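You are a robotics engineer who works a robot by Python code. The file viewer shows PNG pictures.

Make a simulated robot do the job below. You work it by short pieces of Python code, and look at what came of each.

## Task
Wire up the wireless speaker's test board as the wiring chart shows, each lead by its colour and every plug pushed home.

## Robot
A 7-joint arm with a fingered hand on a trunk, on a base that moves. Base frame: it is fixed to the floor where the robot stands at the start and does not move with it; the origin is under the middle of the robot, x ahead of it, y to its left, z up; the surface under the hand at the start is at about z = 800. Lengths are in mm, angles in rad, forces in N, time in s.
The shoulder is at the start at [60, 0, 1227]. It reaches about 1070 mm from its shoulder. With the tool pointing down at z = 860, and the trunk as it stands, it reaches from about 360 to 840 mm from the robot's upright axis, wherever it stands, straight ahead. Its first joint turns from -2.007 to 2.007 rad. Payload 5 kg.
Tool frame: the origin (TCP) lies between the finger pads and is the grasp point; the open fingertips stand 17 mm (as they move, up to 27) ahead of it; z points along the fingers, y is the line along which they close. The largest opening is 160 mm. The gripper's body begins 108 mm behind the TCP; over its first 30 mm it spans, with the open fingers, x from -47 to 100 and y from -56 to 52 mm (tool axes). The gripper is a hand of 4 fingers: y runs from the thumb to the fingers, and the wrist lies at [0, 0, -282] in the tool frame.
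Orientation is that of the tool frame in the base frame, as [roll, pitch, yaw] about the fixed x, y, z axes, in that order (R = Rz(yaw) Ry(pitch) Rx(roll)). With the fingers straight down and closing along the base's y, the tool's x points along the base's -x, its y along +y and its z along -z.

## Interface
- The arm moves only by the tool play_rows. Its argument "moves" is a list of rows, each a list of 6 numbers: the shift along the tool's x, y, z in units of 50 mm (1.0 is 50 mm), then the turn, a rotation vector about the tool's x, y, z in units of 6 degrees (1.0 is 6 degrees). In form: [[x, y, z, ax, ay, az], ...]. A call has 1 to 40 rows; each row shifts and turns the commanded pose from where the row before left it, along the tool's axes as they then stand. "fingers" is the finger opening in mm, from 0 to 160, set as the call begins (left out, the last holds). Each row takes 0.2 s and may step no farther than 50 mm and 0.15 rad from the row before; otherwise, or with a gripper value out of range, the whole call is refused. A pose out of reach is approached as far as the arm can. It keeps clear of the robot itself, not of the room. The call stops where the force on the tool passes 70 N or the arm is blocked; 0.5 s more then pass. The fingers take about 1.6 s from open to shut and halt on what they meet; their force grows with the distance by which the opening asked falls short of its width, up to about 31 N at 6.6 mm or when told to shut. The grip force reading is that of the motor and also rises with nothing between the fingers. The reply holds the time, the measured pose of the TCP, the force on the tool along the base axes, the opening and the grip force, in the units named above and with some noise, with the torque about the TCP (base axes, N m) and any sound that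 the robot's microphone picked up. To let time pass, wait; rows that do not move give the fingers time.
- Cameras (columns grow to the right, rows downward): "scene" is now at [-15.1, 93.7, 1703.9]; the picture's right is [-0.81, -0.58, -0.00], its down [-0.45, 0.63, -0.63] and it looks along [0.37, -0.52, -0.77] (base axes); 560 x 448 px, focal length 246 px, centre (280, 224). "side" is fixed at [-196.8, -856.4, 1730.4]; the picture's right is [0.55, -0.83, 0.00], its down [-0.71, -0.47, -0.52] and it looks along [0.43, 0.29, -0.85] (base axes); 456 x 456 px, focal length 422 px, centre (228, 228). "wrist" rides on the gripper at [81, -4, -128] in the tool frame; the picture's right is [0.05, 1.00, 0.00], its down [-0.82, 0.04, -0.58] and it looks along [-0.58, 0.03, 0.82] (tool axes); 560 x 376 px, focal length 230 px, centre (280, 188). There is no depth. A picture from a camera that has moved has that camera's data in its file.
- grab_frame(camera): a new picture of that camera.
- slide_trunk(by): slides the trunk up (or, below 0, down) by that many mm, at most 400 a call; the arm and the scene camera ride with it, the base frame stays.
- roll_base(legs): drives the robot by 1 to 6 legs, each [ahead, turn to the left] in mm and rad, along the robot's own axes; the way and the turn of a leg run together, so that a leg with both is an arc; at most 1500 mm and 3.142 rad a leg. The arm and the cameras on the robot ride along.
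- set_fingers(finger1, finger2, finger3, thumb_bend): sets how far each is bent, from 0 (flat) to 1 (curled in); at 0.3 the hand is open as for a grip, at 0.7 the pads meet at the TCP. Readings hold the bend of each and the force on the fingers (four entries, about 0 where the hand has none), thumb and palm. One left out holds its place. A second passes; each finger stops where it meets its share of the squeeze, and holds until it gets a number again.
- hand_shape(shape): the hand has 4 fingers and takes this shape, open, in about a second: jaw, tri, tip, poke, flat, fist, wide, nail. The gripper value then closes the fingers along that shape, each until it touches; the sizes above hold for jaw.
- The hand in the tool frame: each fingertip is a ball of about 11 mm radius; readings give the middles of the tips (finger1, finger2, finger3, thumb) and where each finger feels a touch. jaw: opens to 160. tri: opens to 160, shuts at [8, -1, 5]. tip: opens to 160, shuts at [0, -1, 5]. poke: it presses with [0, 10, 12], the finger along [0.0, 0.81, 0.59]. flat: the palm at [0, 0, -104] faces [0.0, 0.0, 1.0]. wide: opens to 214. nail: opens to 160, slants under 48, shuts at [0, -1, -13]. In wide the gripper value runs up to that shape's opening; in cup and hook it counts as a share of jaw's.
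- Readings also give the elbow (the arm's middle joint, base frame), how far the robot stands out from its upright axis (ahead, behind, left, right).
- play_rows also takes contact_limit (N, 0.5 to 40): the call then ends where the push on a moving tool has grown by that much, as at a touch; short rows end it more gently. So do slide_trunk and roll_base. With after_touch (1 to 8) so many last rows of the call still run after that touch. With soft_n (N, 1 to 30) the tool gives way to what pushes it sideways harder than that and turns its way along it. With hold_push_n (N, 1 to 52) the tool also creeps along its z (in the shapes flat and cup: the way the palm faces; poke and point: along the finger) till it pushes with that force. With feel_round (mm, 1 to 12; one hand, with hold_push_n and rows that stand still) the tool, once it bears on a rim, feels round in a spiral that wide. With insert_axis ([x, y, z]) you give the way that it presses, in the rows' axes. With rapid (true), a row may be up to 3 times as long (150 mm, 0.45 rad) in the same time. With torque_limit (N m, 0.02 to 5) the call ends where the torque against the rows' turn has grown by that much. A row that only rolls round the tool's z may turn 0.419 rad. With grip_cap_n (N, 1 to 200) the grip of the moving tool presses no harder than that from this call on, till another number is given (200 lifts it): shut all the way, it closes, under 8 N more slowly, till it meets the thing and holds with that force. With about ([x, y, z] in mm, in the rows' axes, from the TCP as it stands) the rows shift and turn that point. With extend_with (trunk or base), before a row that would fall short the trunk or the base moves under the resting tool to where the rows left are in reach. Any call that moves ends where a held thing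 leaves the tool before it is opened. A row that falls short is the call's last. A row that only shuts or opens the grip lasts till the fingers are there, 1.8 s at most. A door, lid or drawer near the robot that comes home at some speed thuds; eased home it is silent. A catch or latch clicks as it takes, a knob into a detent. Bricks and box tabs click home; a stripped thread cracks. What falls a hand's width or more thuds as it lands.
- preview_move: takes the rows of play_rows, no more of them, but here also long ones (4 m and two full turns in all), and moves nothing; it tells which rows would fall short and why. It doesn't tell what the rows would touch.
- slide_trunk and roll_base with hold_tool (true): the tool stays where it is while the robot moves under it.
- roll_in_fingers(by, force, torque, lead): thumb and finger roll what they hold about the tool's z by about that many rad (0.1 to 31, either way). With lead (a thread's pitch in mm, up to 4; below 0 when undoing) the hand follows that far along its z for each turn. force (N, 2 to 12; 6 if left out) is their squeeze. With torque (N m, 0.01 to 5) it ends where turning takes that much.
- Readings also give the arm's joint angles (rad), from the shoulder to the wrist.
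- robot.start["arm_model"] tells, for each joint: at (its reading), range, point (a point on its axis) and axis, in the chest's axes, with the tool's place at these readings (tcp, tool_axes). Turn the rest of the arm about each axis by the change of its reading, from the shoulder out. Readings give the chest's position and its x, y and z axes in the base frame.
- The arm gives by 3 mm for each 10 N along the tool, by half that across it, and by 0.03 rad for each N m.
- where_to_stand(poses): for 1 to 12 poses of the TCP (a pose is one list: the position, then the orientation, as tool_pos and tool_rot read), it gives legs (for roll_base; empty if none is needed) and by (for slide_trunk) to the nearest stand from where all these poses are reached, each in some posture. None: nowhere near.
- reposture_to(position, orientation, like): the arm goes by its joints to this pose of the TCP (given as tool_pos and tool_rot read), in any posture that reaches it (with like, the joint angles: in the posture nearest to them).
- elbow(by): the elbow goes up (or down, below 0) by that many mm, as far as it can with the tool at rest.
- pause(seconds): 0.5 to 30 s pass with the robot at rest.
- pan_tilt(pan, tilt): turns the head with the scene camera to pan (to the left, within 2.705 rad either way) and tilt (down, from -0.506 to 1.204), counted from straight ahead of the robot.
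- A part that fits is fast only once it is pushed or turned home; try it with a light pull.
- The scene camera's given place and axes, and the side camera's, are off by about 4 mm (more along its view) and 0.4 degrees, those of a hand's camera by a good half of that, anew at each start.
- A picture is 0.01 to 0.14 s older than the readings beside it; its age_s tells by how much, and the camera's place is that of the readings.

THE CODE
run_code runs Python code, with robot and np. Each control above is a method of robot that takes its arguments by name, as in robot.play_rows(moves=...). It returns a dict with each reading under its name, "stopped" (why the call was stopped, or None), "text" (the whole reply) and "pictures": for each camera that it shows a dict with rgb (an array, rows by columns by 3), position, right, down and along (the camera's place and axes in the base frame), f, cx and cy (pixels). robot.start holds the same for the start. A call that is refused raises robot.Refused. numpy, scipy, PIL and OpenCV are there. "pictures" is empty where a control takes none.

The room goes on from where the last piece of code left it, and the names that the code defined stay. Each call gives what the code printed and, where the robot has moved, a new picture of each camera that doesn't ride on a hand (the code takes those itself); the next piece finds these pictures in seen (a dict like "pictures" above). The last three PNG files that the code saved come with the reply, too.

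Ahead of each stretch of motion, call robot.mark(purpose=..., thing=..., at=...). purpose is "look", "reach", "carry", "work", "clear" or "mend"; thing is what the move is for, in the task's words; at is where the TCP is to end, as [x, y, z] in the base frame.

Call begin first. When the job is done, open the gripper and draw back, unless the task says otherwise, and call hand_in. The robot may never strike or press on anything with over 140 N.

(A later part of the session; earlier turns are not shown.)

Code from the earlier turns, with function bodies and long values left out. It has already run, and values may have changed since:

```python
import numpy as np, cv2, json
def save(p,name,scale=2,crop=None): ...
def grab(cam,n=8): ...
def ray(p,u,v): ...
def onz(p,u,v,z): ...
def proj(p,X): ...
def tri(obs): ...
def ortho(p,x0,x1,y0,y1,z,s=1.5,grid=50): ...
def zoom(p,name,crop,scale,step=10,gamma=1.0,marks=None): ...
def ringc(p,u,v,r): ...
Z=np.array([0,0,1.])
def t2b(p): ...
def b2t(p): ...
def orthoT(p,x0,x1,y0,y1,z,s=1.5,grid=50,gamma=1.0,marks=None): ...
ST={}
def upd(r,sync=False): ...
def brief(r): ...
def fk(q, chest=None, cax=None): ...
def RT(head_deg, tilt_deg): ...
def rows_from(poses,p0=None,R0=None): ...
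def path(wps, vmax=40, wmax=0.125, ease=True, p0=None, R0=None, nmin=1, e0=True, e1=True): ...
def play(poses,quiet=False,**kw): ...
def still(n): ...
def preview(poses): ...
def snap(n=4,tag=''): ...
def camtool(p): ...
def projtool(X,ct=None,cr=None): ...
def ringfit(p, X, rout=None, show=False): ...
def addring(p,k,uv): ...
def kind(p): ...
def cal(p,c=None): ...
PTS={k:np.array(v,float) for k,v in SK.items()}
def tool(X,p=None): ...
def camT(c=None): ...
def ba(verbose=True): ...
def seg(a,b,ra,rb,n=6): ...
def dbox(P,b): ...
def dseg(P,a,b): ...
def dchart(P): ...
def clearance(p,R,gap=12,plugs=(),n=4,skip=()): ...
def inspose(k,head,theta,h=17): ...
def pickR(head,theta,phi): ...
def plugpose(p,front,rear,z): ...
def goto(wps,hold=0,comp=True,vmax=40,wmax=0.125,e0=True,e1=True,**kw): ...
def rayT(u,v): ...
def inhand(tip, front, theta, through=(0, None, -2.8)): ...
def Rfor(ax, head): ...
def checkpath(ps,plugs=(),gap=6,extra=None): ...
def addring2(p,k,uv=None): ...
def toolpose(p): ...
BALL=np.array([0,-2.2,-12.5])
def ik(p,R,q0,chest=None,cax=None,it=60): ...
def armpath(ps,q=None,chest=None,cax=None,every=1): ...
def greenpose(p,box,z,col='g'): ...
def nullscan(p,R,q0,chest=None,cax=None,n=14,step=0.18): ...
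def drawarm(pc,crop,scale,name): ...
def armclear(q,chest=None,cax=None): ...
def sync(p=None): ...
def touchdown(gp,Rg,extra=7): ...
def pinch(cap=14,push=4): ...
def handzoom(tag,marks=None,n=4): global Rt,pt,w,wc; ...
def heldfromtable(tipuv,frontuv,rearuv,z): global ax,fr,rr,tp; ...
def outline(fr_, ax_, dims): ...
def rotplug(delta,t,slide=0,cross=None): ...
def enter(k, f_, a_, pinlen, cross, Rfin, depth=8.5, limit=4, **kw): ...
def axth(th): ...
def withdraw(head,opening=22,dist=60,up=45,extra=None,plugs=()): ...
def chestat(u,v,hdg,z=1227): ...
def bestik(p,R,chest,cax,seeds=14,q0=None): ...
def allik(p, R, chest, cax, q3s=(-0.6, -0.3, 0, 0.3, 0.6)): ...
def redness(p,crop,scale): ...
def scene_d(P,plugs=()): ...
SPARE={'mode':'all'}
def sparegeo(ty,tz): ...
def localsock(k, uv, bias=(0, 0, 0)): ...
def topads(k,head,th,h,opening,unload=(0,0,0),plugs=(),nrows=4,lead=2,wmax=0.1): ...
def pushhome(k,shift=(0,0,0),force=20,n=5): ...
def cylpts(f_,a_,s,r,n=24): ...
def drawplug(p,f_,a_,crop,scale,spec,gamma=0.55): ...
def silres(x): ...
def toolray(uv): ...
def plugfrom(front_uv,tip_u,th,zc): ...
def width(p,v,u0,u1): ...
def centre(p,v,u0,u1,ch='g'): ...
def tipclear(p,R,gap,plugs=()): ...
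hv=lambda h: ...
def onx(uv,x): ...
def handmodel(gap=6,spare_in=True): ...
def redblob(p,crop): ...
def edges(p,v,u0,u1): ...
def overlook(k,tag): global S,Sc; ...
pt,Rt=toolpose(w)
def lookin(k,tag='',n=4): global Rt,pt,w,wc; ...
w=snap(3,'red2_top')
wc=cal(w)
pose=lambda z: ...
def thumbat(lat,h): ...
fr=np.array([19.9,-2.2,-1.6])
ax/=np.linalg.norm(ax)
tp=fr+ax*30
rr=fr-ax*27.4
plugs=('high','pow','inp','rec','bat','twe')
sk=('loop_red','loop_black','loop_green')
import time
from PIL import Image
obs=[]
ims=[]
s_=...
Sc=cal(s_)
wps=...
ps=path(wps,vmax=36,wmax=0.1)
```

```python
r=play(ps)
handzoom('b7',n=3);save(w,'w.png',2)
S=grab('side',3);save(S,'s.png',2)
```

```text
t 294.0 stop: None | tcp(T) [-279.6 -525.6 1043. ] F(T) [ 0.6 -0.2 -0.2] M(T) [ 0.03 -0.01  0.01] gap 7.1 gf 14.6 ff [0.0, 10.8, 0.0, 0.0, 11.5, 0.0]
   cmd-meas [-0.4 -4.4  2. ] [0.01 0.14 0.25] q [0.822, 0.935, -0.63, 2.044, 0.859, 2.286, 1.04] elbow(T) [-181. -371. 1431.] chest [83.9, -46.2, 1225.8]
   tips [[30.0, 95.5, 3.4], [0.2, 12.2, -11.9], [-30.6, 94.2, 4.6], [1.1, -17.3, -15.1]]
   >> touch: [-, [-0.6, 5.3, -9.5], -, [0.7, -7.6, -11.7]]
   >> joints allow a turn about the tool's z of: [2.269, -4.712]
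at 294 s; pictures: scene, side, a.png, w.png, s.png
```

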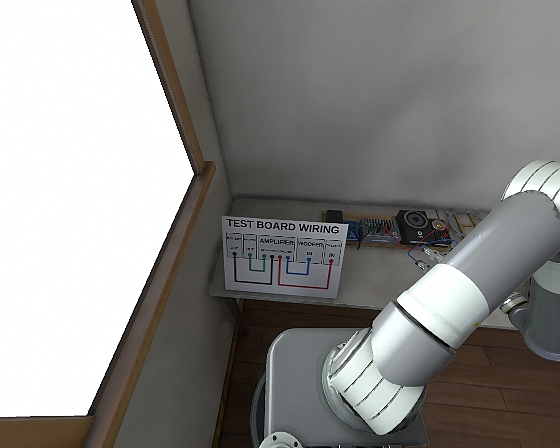

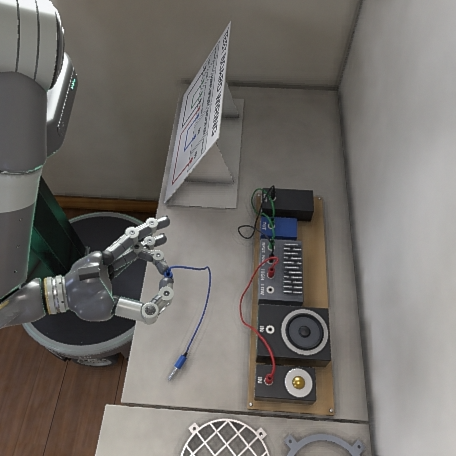

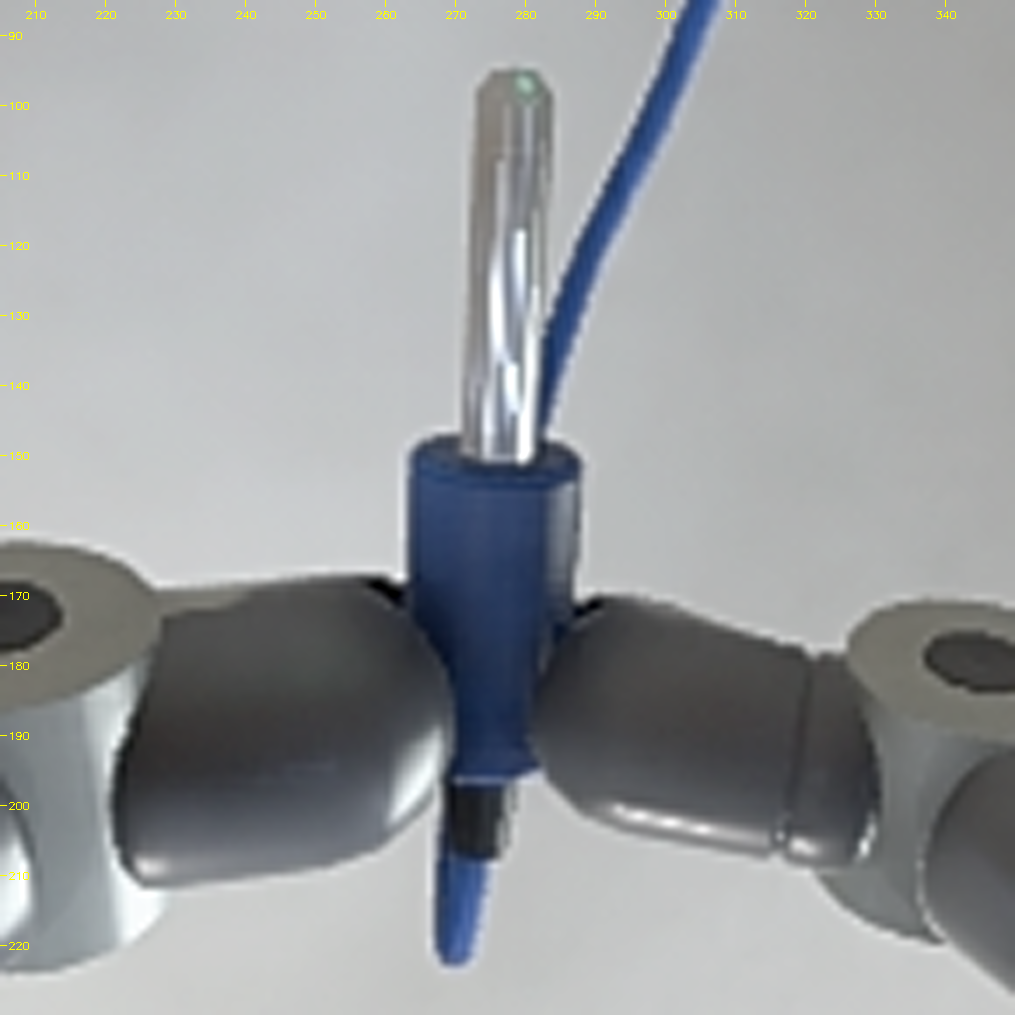

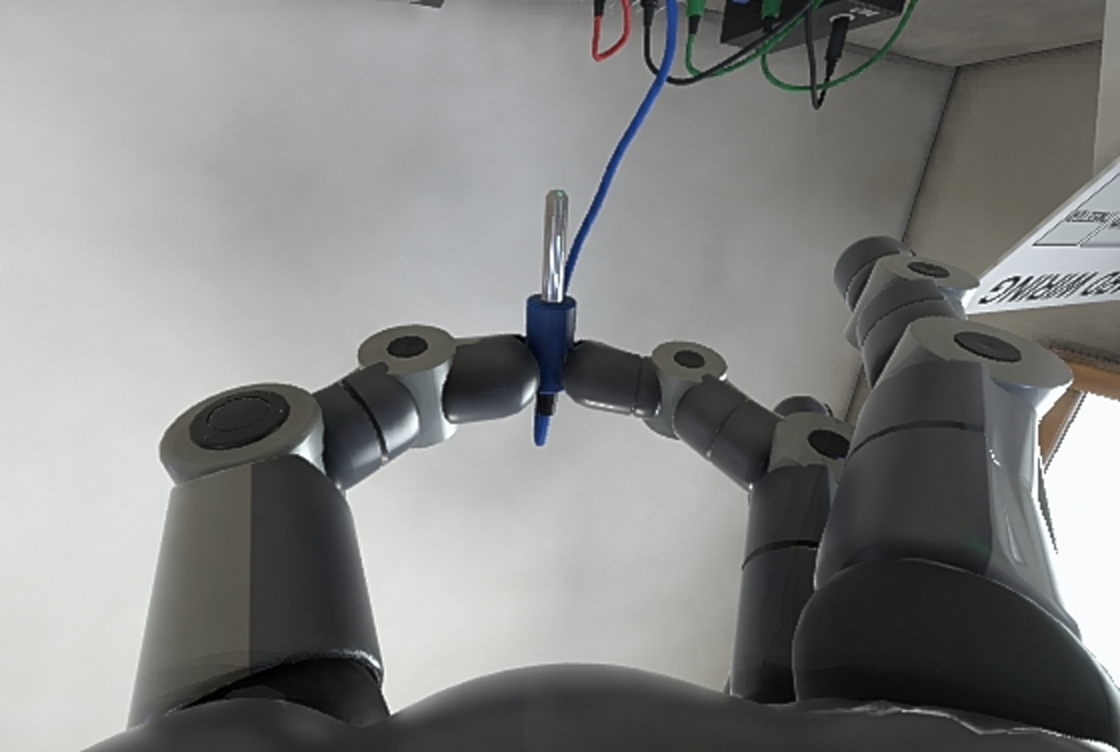

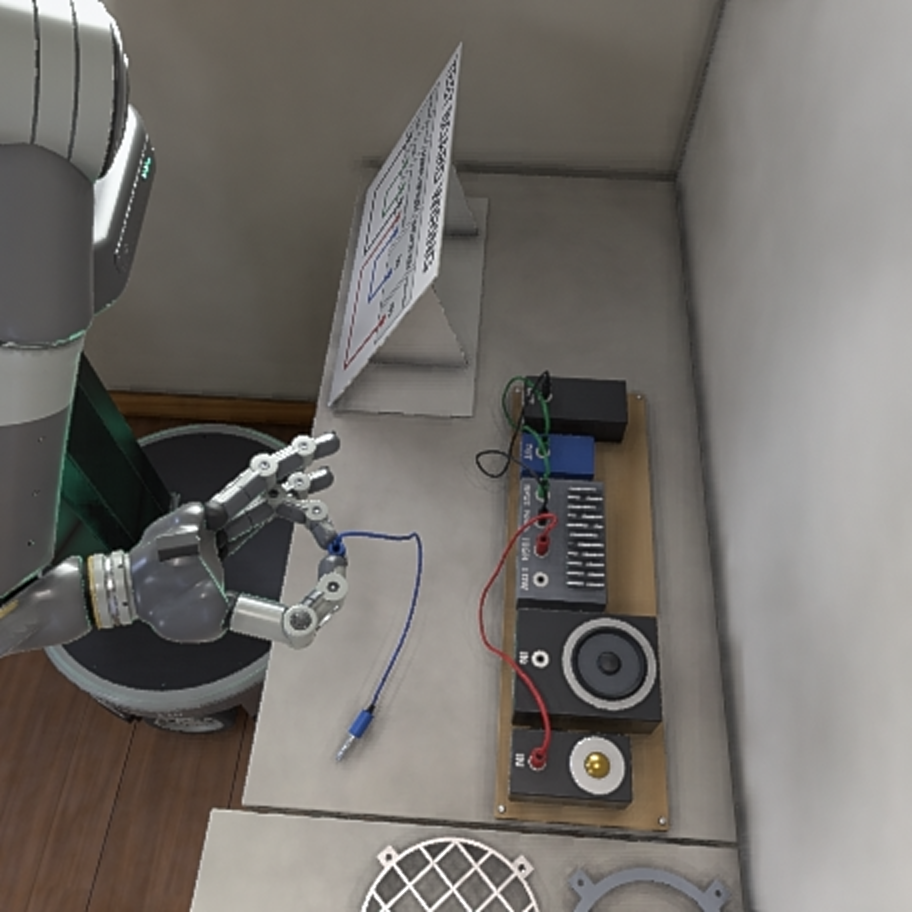

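```python
sync(w)
im=drawplug(w,fr,ax,(245,85,305,215),8,[(0,7.25),(-27.4,7.25),(0,3.15),(28.5,3.15)]) if False else None
print(projtool(np.array([tp,fr,rr]),*camT()).round(1).tolist())
Ri=Rfor(ax,123);pend=t2b(PTS['low']+[0,0,20])-Ri@tp
print(b2t(pend))
SPARE['mode']='full'
wps=[(t2b([-218,-562,1000]),RT(116,-78)),(t2b([-196,-645,965]),Rfor(ax,121)),(t2b(b2t(pend)+[3,12,14]),Ri),(pend,Ri)]
ps=path(wps,vmax=26,wmax=0.08)
print(len(ps));armpath(ps,every=2);checkpath(ps,plugs,8,extra=[tp,fr])
robot.mark(purpose='carry',thing='blue plug',at=[float(x) for x in pend])
r=play(ps)
overlook('low','b8')
```

```text
[[277.8, 95.7], [275.9, 150.5], [274.4, 192.3]]
[-208.69879155 -721.51283243  923.09885304]
13
arm: [(257, 'table', np.float64(0.0)), (231, 'table', np.float64(0.0)), (196, 'table', np.float64(0.0)), (171, 'table', np.float64(0.0)), (149, 'table', np.float64(0.0)), (131, 'table', np.float64(0.0)), (113, 'loop_red', np.float64(0.0))] 
 q end [ 0.54  1.31 -0.54  1.61  1.26  2.19  1.25] elbow [-129. -476. 1294.] wrist [-360. -489.  974.]
clear: [(170.0, 'cam', 'table'), (161.0, 'cam', 'table'), (148.0, 'cam', 'table'), (134.0, 'cam', 'table'), (116, 'held', 'loop_red'), (93, 'held', 'loop_red'), (70, 'held', 'loop_red'), (48, 'held', 'loop_red'), (30, 'held', 'loop_red'), (24, 'held', 'loop_red'), (28, 'held', 'p_high'), (23.0, 'hubs', 'loop_red'), (17, 'held', 'm_inp')]
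t 296.9 stop: None | tcp(T) [-209.5 -722.1  920.9] F(T) [-0.4 -0.   0.2] M(T) [-0.04 -0.    0.01] gap 6.8 gf 15.3 ff [0.0, 10.8, 0.0, 0.1, 11.6, 0.1]
   cmd-meas [0.8 0.6 2.2] [ 0.24 -0.16 -0.12] q [0.553, 1.318, -0.532, 1.588, 1.262, 2.187, 1.255] elbow(T) [-133. -475. 1294.] chest [84.9, -45.2, 1228.2]
   tips [[30.0, 95.5, 3.4], [0.2, 12.2, -11.9], [-30.6, 94.2, 4.6], [1.1, -17.3, -15.1]]
   >> touch: [-, [0.5, 4.8, -9.5], -, [-0.2, -7.6, -11.4]]
   >> joints allow a turn about the tool's z of: [1.92, -5.76]
tip [-214.9 -720.8  871.9] socket [-213.2 -718.3  853.8] axis [-0.003 -0.004 -1.   ] px [[277.8, 95.7], [275.9, 150.5], [274.4, 192.3]]
at 297 s; pictures: scene, side, a.png, w.png, s.png
```

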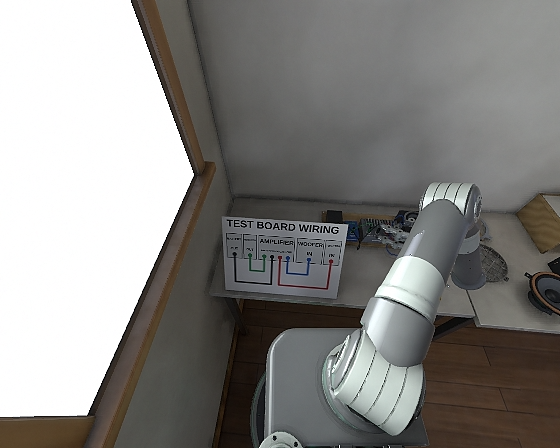

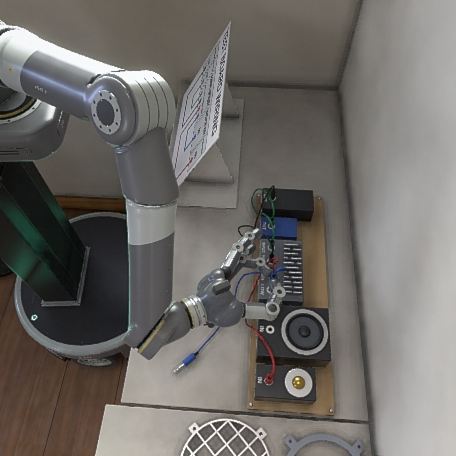

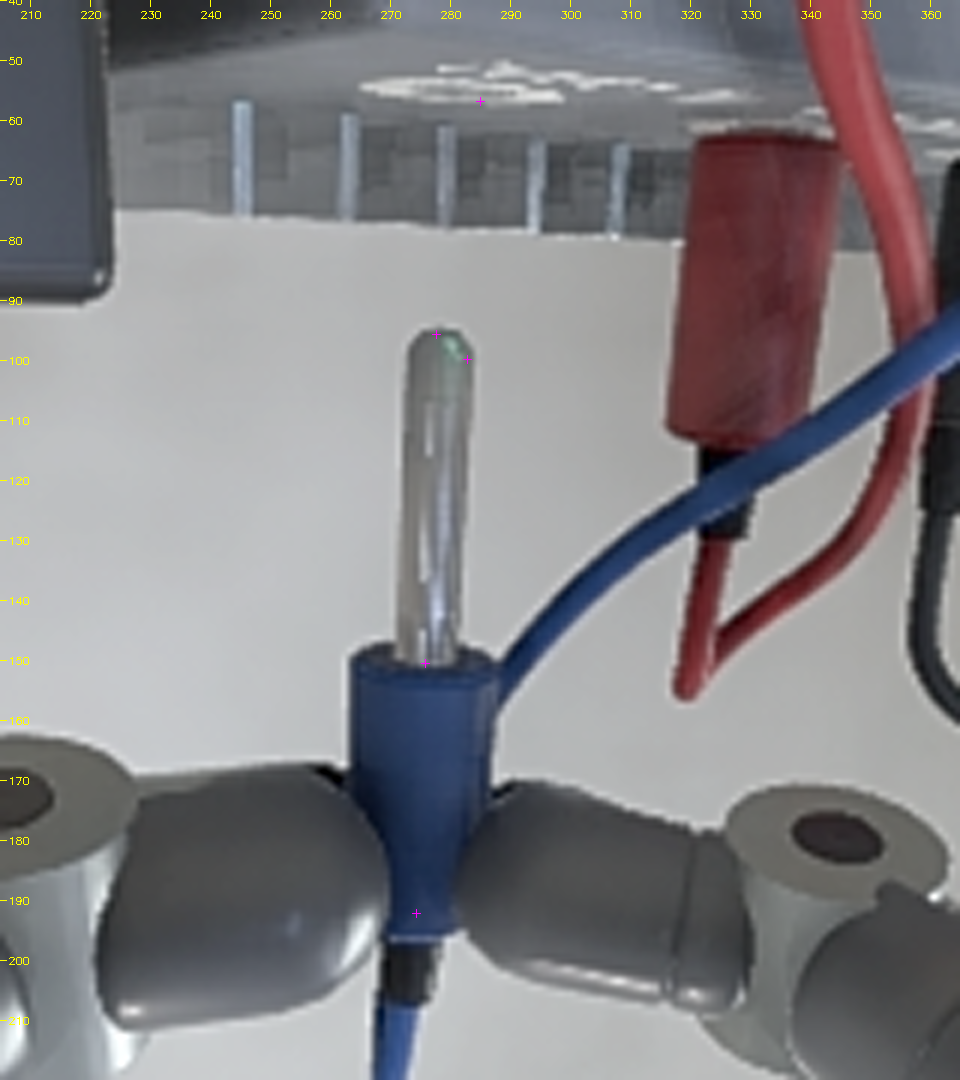

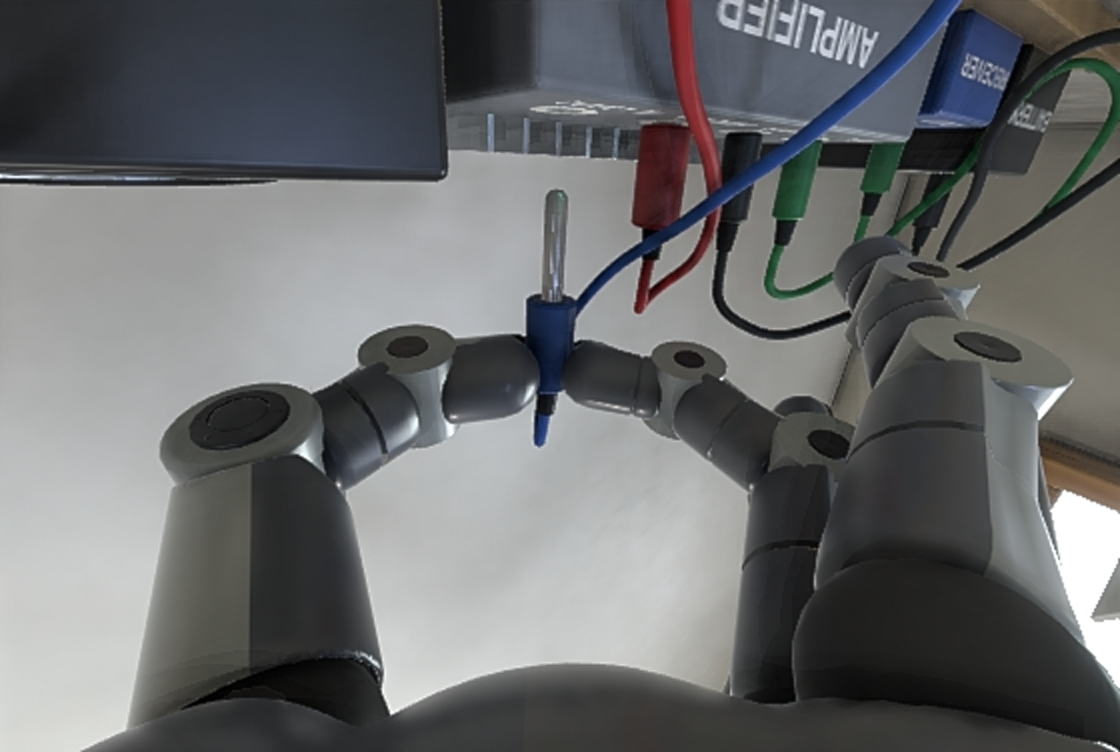

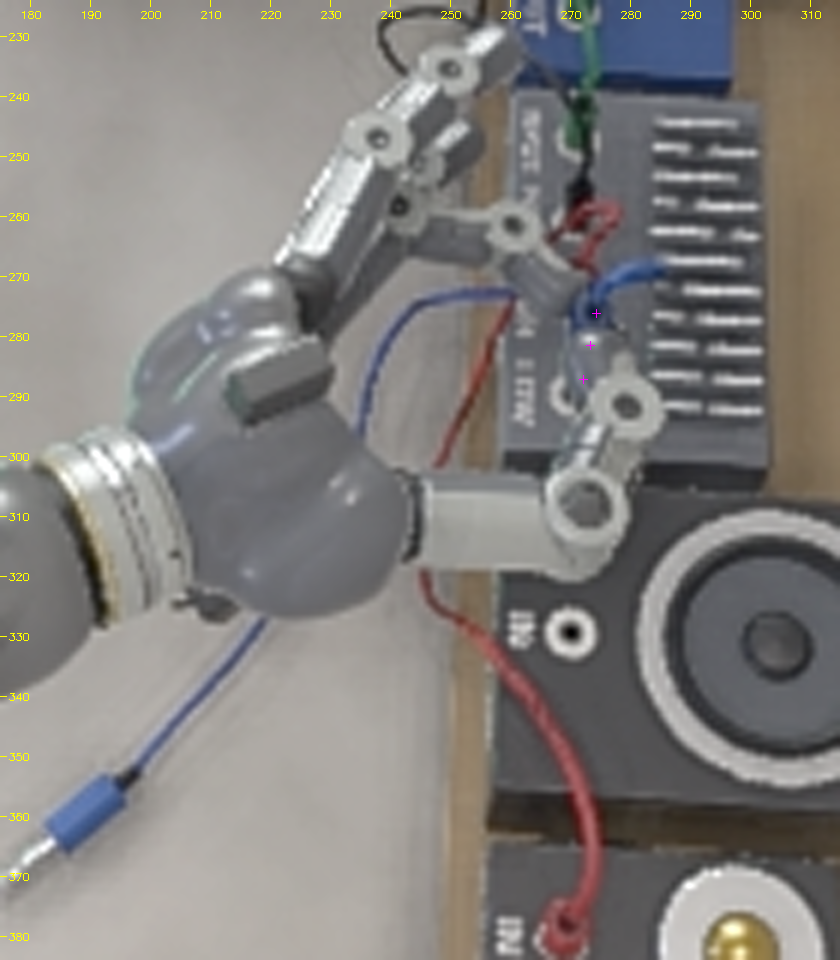

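```python
o,dr=ray(wc,281.7,55.3) if False else (None,None)
Pm=t2b(PTS['low'])
cam=np.array(wc['position']);dep=(Pm-cam)@np.array(wc['along'])
def backproj(p,u,v,dep):
    return np.array(p['position'])+dep*(np.array(p['along'])+np.array(p['right'])*(u-p['cx'])/p['f']+np.array(p['down'])*(v-p['cy'])/p['f'])
Ps=backproj(wc,281.7,55.3,dep);print(b2t(Ps).round(1),b2t(Ps-Pm).round(1),dep, proj(wc,Ps))
print('high',proj(wc,t2b(PTS['high'])),proj(wc,t2b(PTS['high']+[0,0,28])))
hl=hv(123);print(hl)
goal=Ps+ (hl if abs(np.linalg.norm(b2t(hl))-1)<1e-6 else hl)*0
```

```text
[-214.4 -719.6  853.1] [-1.2 -1.2 -0.7] 113.83702527150749 [281.7  55.3]
high [335.83636943  62.87488959] [329.17045581 113.51060282]
[-0.88515011  0.46530557  0.        ]
at 297 s; pictures: none, as the robot has not moved
```

```python
sync(w)
goal=Ps+hv(123)*0.8;goal[2]=853.8
Ri=ST['Rc'].copy()
def tipat(z,g=None): return ((goal if g is None else g)+Z*z-Ri@tp,Ri)
robot.mark(purpose='work',thing='blue plug into LOW',at=[float(x) for x in tipat(-30)[0]])
r=play([tipat(z) for z in (14,9.5,6,3.5)],contact_limit=4)
overlook('low','b9')
print('goal',b2t(goal).round(1),proj(wc,goal))
```

```text
t 298.1 stop: None | tcp(T) [-209.7 -719.9  907. ] F(T) [ 0.6  0.2 -0.5] M(T) [-0.01 -0.03  0.01] gap 6.8 gf 14.8 ff [0.1, 10.8, 0.0, 0.0, 11.5, 0.0]
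   cmd-meas [-0.5 -2.  -0.4] [-0.03 -0.07  0.07] q [0.562, 1.346, -0.522, 1.574, 1.271, 2.182, 1.243] elbow(T) [-134. -471. 1281.] chest [85.1, -45.2, 1228.2]
   tips [[30.0, 95.5, 3.4], [0.2, 12.2, -11.9], [-30.6, 94.2, 4.6], [1.1, -17.3, -15.1]]
   >> touch: [-, [0.1, 5.5, -9.5], -, [-0.1, -8.1, -10.8]]
   >> joints allow a turn about the tool's z of: [1.92, -5.76]
tip [-213.8 -718.2  858.2] socket [-213.2 -718.3  853.8] axis [-0.004 -0.004 -1.   ] px [[277.8, 95.7], [275.9, 150.5], [274.4, 192.3]]
goal [-214.9 -718.9  853.8] [275.77712056  86.52755337]
at 298 s; pictures: scene, side, a.png, w.png, s.png
```

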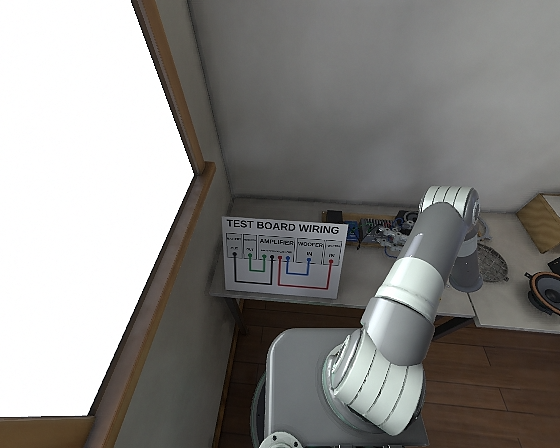

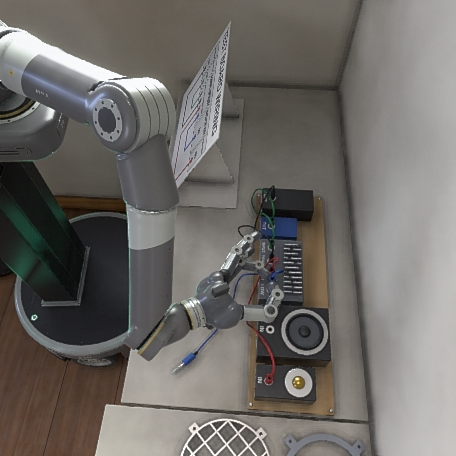

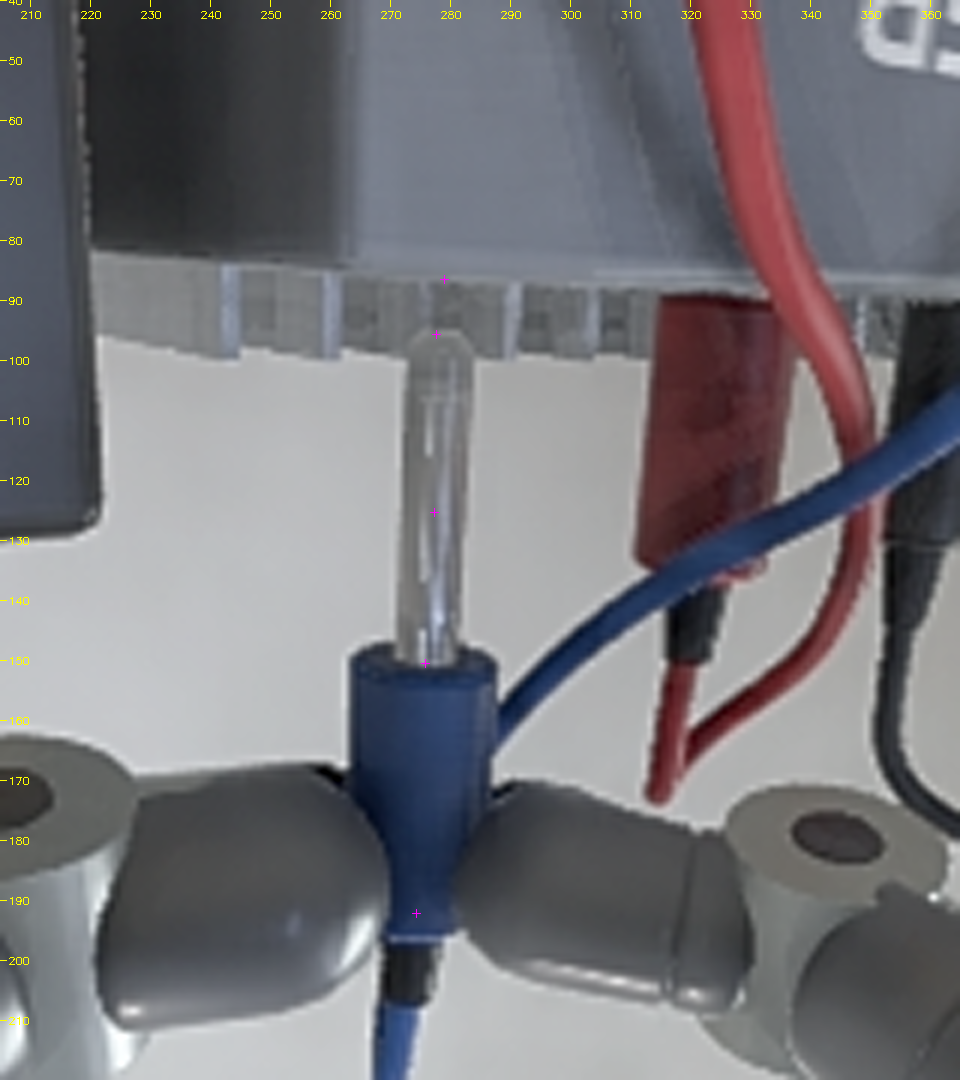

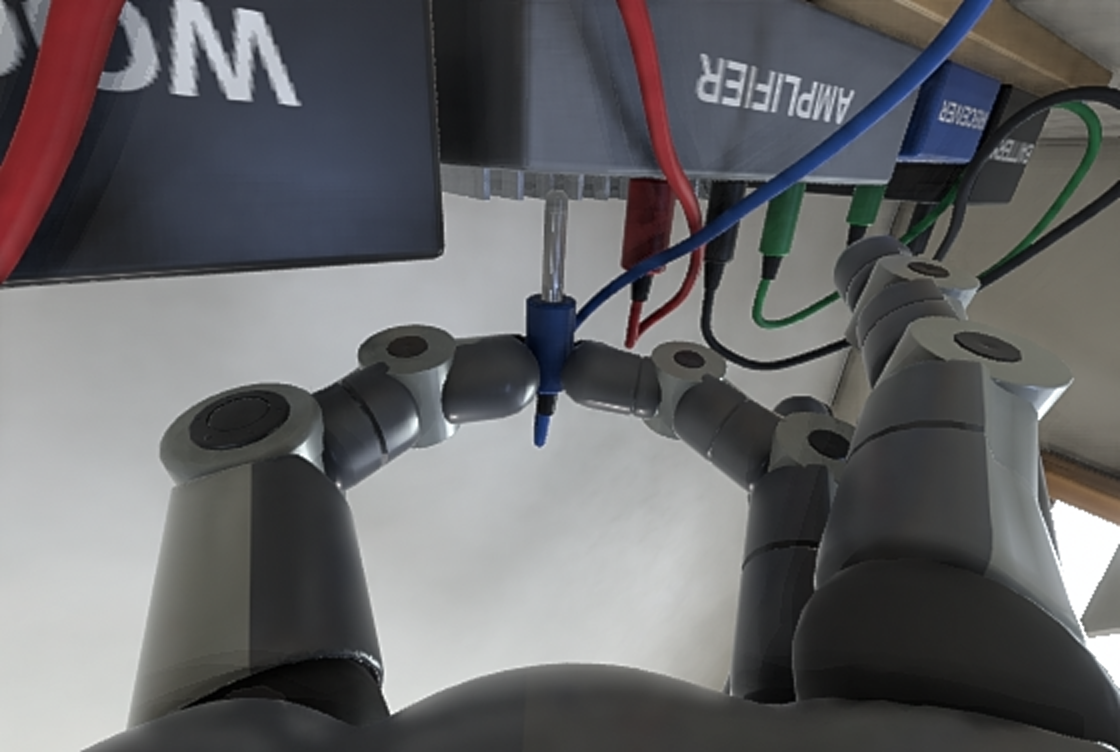

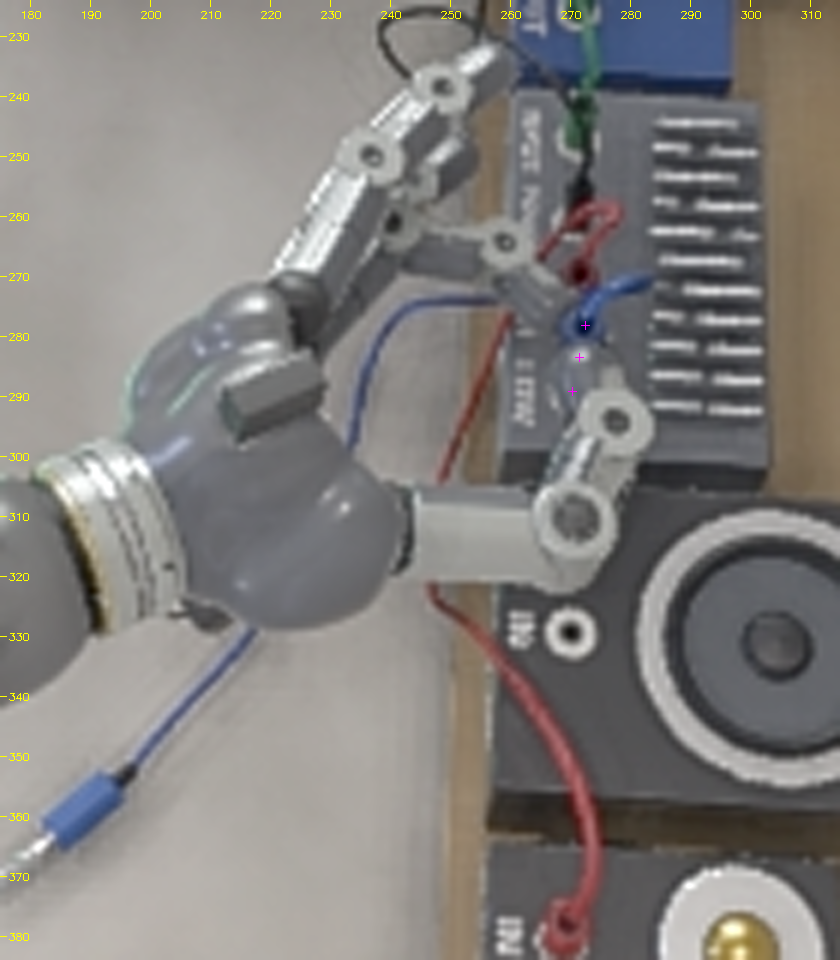

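```python
print('high',proj(wc,t2b(PTS['high']+[0,0,1])))
sync(w)
r=play([tipat(z) for z in (2.5,1,-0.5,-2,-3.5,-5.5,-8,-10.5,-13)],contact_limit=6)
lookin('low','b10')
```

```text
high [327.88504772  90.2086613 ]
t 300.2 stop: None | tcp(T) [-209.7 -720.4  891.1] F(T) [ 1.4 -0.7  5. ] M(T) [ 0.08  0.04 -0.04] gap 6.8 gf 14.4 ff [0.0, 11.3, 0.0, 0.1, 11.7, 0.0]
   cmd-meas [-0.5 -1.5 -1. ] [-0.02 -0.09  0.01] q [0.571, 1.384, -0.513, 1.538, 1.286, 2.173, 1.244] elbow(T) [-139. -475. 1264.] chest [85.0, -44.9, 1228.3]
   tips [[30.0, 95.5, 3.4], [0.2, 12.2, -11.9], [-30.6, 94.2, 4.6], [1.1, -17.3, -15.1]]
   >> touch: [-, [1.2, 4.5, -9.6], -, [0.1, -7.9, -10.5]]
   >> joints allow a turn about the tool's z of: [1.92, -5.585]
tip if unslipped [-214.3 -718.7  841.6] front [-214.1 -718.6  871.6] socket [-213.2 -718.3  853.8]
at 300 s; pictures: scene, side, a.png
```

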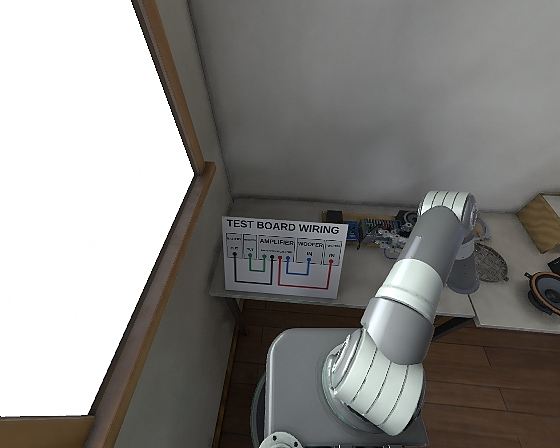

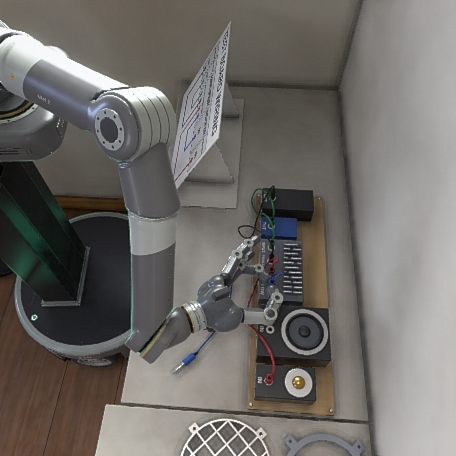

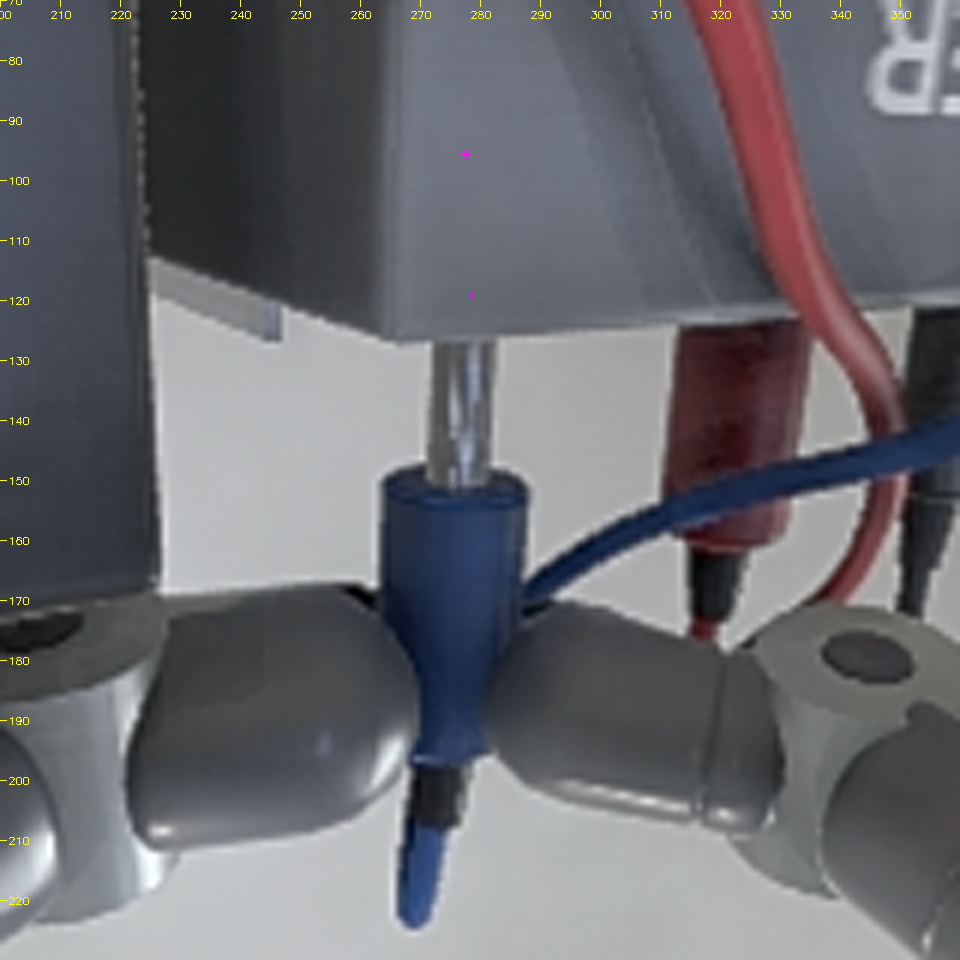

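```python
r=play([tipat(z) for z in (-14.5,-16)],contact_limit=5)
lookin('low','b11')
def dryrun(k,head,th,h,opening,plugs=(),wmax=0.1):
    R1=Rfor(axth(th),head);tgt=t2b(PTS[k]+[0,0,h]);p0,R0=pt,Rt
    bp=path([(tgt,R1)],p0=p0+R0@BALL,R0=R0,vmax=6,wmax=wmax,nmin=4)
    ps=[(b_-R_@BALL,R_) for b_,R_ in bp]
    print([clearance(p_,R_,opening,plugs,1,sk)[0] for p_,R_ in ps]);armpath(ps)
    for hh in (h,23,21): print(hh,clearance(t2b(PTS[k]+[0,0,hh])-R1@BALL,R1,12,plugs,4,sk))
SPARE['mode']='out'
print('ball now',b2t(pt+Rt@BALL)-PTS['low'])
dryrun('low',150,60,15.5+23,20,plugs)
dryrun('low',155,55,15.5+23,20,plugs)
```

```text
t 300.9 stop: None | tcp(T) [-209.9 -720.7  889.1] F(T) [0.8 0.9 3.7] M(T) [0.05 0.02 0.02] gap 6.8 gf 15.4 ff [0.0, 11.6, 0.0, 0.1, 11.7, 0.0]
   cmd-meas [-0.4 -1.2 -2. ] [-0.01 -0.11  0.12] q [0.572, 1.389, -0.511, 1.532, 1.29, 2.169, 1.244] elbow(T) [-138. -474. 1262.] chest [85.1, -44.9, 1228.1]
   tips [[30.0, 95.5, 3.4], [0.2, 12.2, -11.9], [-30.6, 94.2, 4.6], [1.1, -17.3, -15.1]]
   >> touch: [-, [1.1, 4.6, -9.0], -, [-0.5, -8.4, -10.7]]
   >> joints allow a turn about the tool's z of: [1.92, -5.585]
tip if unslipped [-214.9 -717.6  838.8] front [-214.7 -717.4  868.8] socket [-213.2 -718.3  853.8]
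ball now [-5.45481466  6.88954756 36.50915657]
[(4.0, 'hubs', 'm_woo'), (5.0, 'hubs', 'm_woo'), (5.0, 'hubs', 'woocone'), (6.0, 'hubs', 'woocone'), (7.0, 'hubs', 'woocone'), (8.0, 'hubs', 'woocone'), (10.0, 'hubs', 'woocone'), (11.0, 'hubs', 'woocone'), (13.0, 'hubs', 'woocone'), (14.0, 'hubs', 'woocone'), (16.0, 'hubs', 'woocone'), (16.0, 'hubs', 'woocone')]
arm: [(86, 'table', np.float64(0.0)), (98, 'loop_red', np.float64(0.0)), (101, 'loop_red', np.float64(0.0)), (102, 'loop_red', np.float64(0.0)), (104, 'loop_red', np.float64(0.0)), (105, 'loop_red', np.float64(0.0)), (107, 'loop_red', np.float64(0.0)), (110, 'loop_red', np.float64(0.0)), (114, 'loop_red', np.float64(0.0)), (119, 'loop_red', np.float64(0.0)), (124, 'loop_red', np.float64(0.0)), (126, 'loop_red', np.float64(0.0))] 
 q end [ 0.16  1.33 -1.    1.4   1.01  1.76  1.71] elbow [   0. -518. 1301.] wrist [-329. -649. 1125.]
38.5 [(16.0, 'tips', 'p_high'), (17.0, 'hubs', 'woocone'), (18.0, 'hubs', 'm_woo'), (19.0, 'tips', 'fins')]
23 [(5.0, 'hubs', 'm_woo'), (5.0, 'tips', 'fins'), (8.0, 'hubs', 'woocone'), (11.0, 'thumb', 'm_woo')]
21 [(3.0, 'hubs', 'm_woo'), (4.0, 'tips', 'fins'), (7.0, 'hubs', 'woocone'), (9.0, 'thumb', 'm_woo')]
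[(4.0, 'hubs', 'm_woo'), (5.0, 'hubs', 'm_woo'), (5.0, 'hubs', 'woocone'), (5.0, 'hubs', 'woocone'), (6.0, 'hubs', 'woocone'), (8.0, 'hubs', 'woocone'), (10.0, 'hubs', 'woocone'), (11.0, 'hubs', 'woocone'), (13.0, 'hubs', 'woocone'), (15.0, 'hubs', 'woocone'), (16.0, 'hubs', 'woocone'), (17.0, 'hubs', 'm_woo')]
arm: [(85, 'table', np.float64(0.0)), (97, 'loop_red', np.float64(0.0)), (98, 'loop_red', np.float64(0.0)), (99, 'loop_red', np.float64(0.0)), (98, 'loop_red', np.float64(0.0)), (98, 'loop_red', np.float64(0.0)), (98, 'loop_red', np.float64(0.0)), (99, 'loop_red', np.float64(0.0)), (102, 'loop_red', np.float64(0.0)), (105, 'loop_red', np.float64(0.0)), (109, 'loop_red', np.float64(0.0)), (111, 'loop_red', np.float64(0.0))] 
 q end [ 0.24  1.34 -0.94  1.32  0.94  1.85  1.61] elbow [ -30. -513. 1295.] wrist [-352. -651. 1113.]
38.5 [(17.0, 'tips', 'p_high'), (18.0, 'hubs', 'm_woo'), (18.0, 'hubs', 'woocone'), (18.0, 'tips', 'fins')]
23 [(5.0, 'hubs', 'm_woo'), (5.0, 'tips', 'fins'), (9.0, 'hubs', 'woocone'), (12.0, 'hubs', 'fins')]
21 [(3.0, 'tips', 'fins'), (4.0, 'hubs', 'm_woo'), (9.0, 'hubs', 'woocone'), (10.0, 'hubs', 'fins')]
at 301 s; pictures: scene, side, a.png
```

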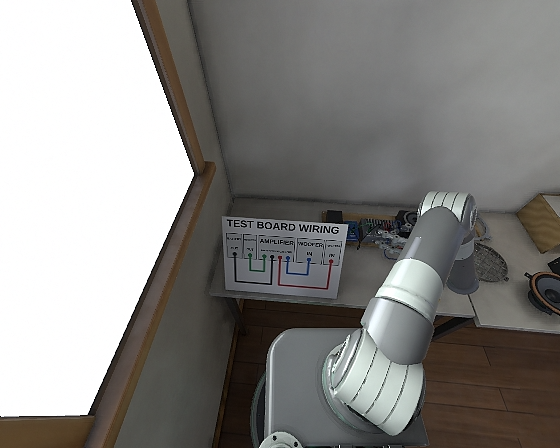

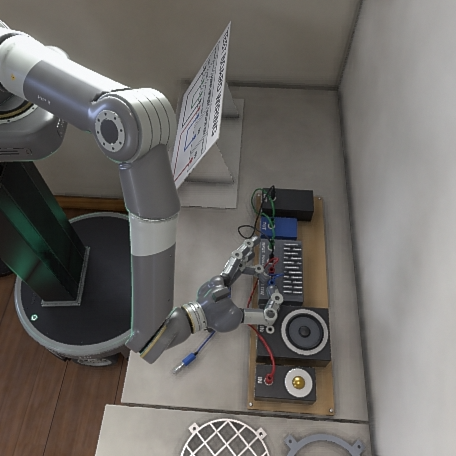

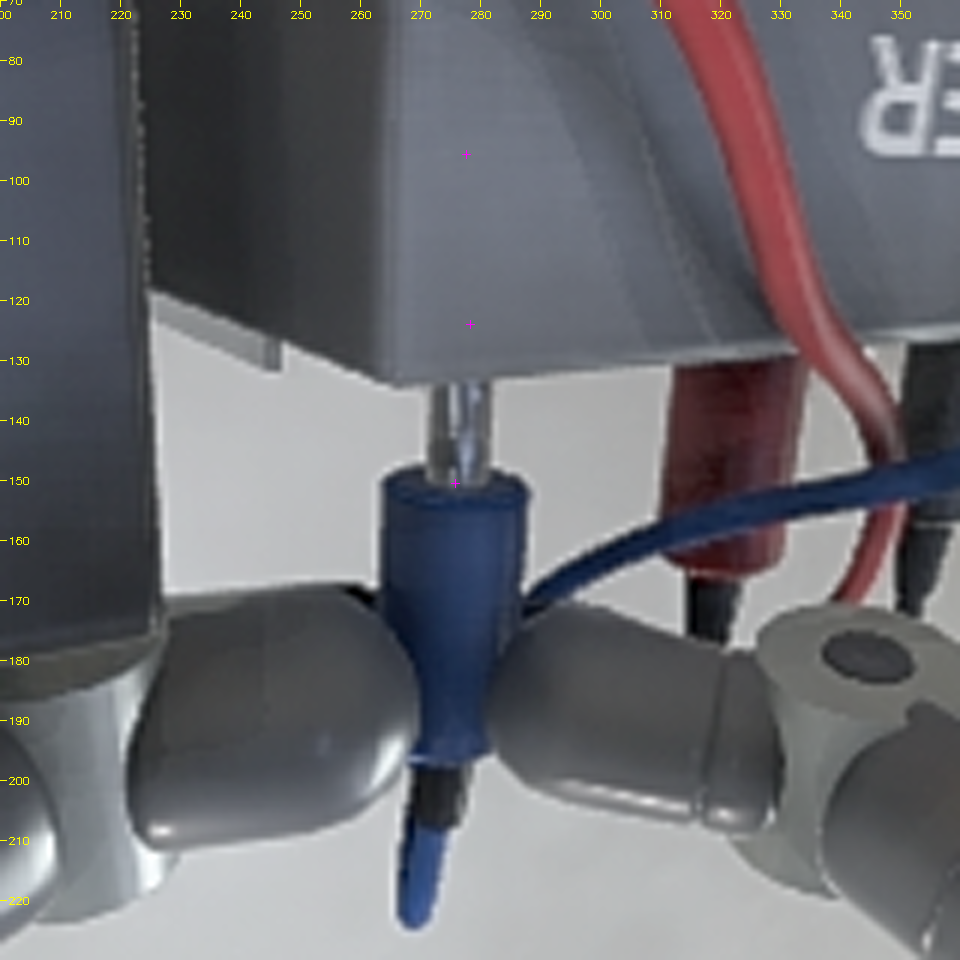

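```python
PTS['low']=np.array([-214.4,-718.6,853.8])
sync(w)
r=topads('low',153,56,15.3+22.5,21,unload=(0,0,1.0),plugs=plugs,lead=1)
lookin('low','b12');save(w,'w.png',2)
print('ball',(b2t(pt+Rt@BALL)-PTS['low']).round(1))
```

```text
clear: [(-7.0, 'hubs', 'loop_red'), (-7.0, 'hubs', 'loop_red'), (-6.0, 'hubs', 'loop_red'), (-5.0, 'hubs', 'loop_red'), (-4.0, 'hubs', 'loop_red'), (-3.0, 'hubs', 'loop_red'), (-2.0, 'hubs', 'loop_red'), (0.0, 'hubs', 'loop_red'), (2.0, 'f2', 'loop_red'), (3.0, 'hubs', 'loop_red'), (5.0, 'f2', 'loop_red'), (6.0, 'hubs', 'loop_red'), (6.0, 'hubs', 'loop_red')]
t 303.9 stop: None | tcp(T) [-207.  -720.3  881.5] F(T) [ 0.2 -0.7  0.8] M(T) [ 0.02 -0.    0.02] gap 21.3 gf 0.0 ff [0.1, 0.0, 0.1, 0.1, 0.1, 0.1]
   cmd-meas [-0.2  0.4 -0.3] [-0.22  0.47 -0.16] q [0.227, 1.339, -0.949, 1.335, 0.963, 1.836, 1.637] elbow(T) [ -26. -516. 1294.] chest [85.2, -44.9, 1228.7]
   tips [[29.6, 124.2, -13.2], [-0.6, 21.3, -11.5], [-30.6, 123.0, -13.4], [0.0, -22.3, -13.9]]
   >> joints allow a turn about the tool's z of: [1.571, -5.934]
tip if unslipped [-242.4 -705.8  850.2] front [-223.4 -715.4  871.3] socket [-214.4 -718.6  853.8]
ball [ 0.1 -1.6 37.7]
at 304 s; pictures: scene, side, a.png, w.png
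```

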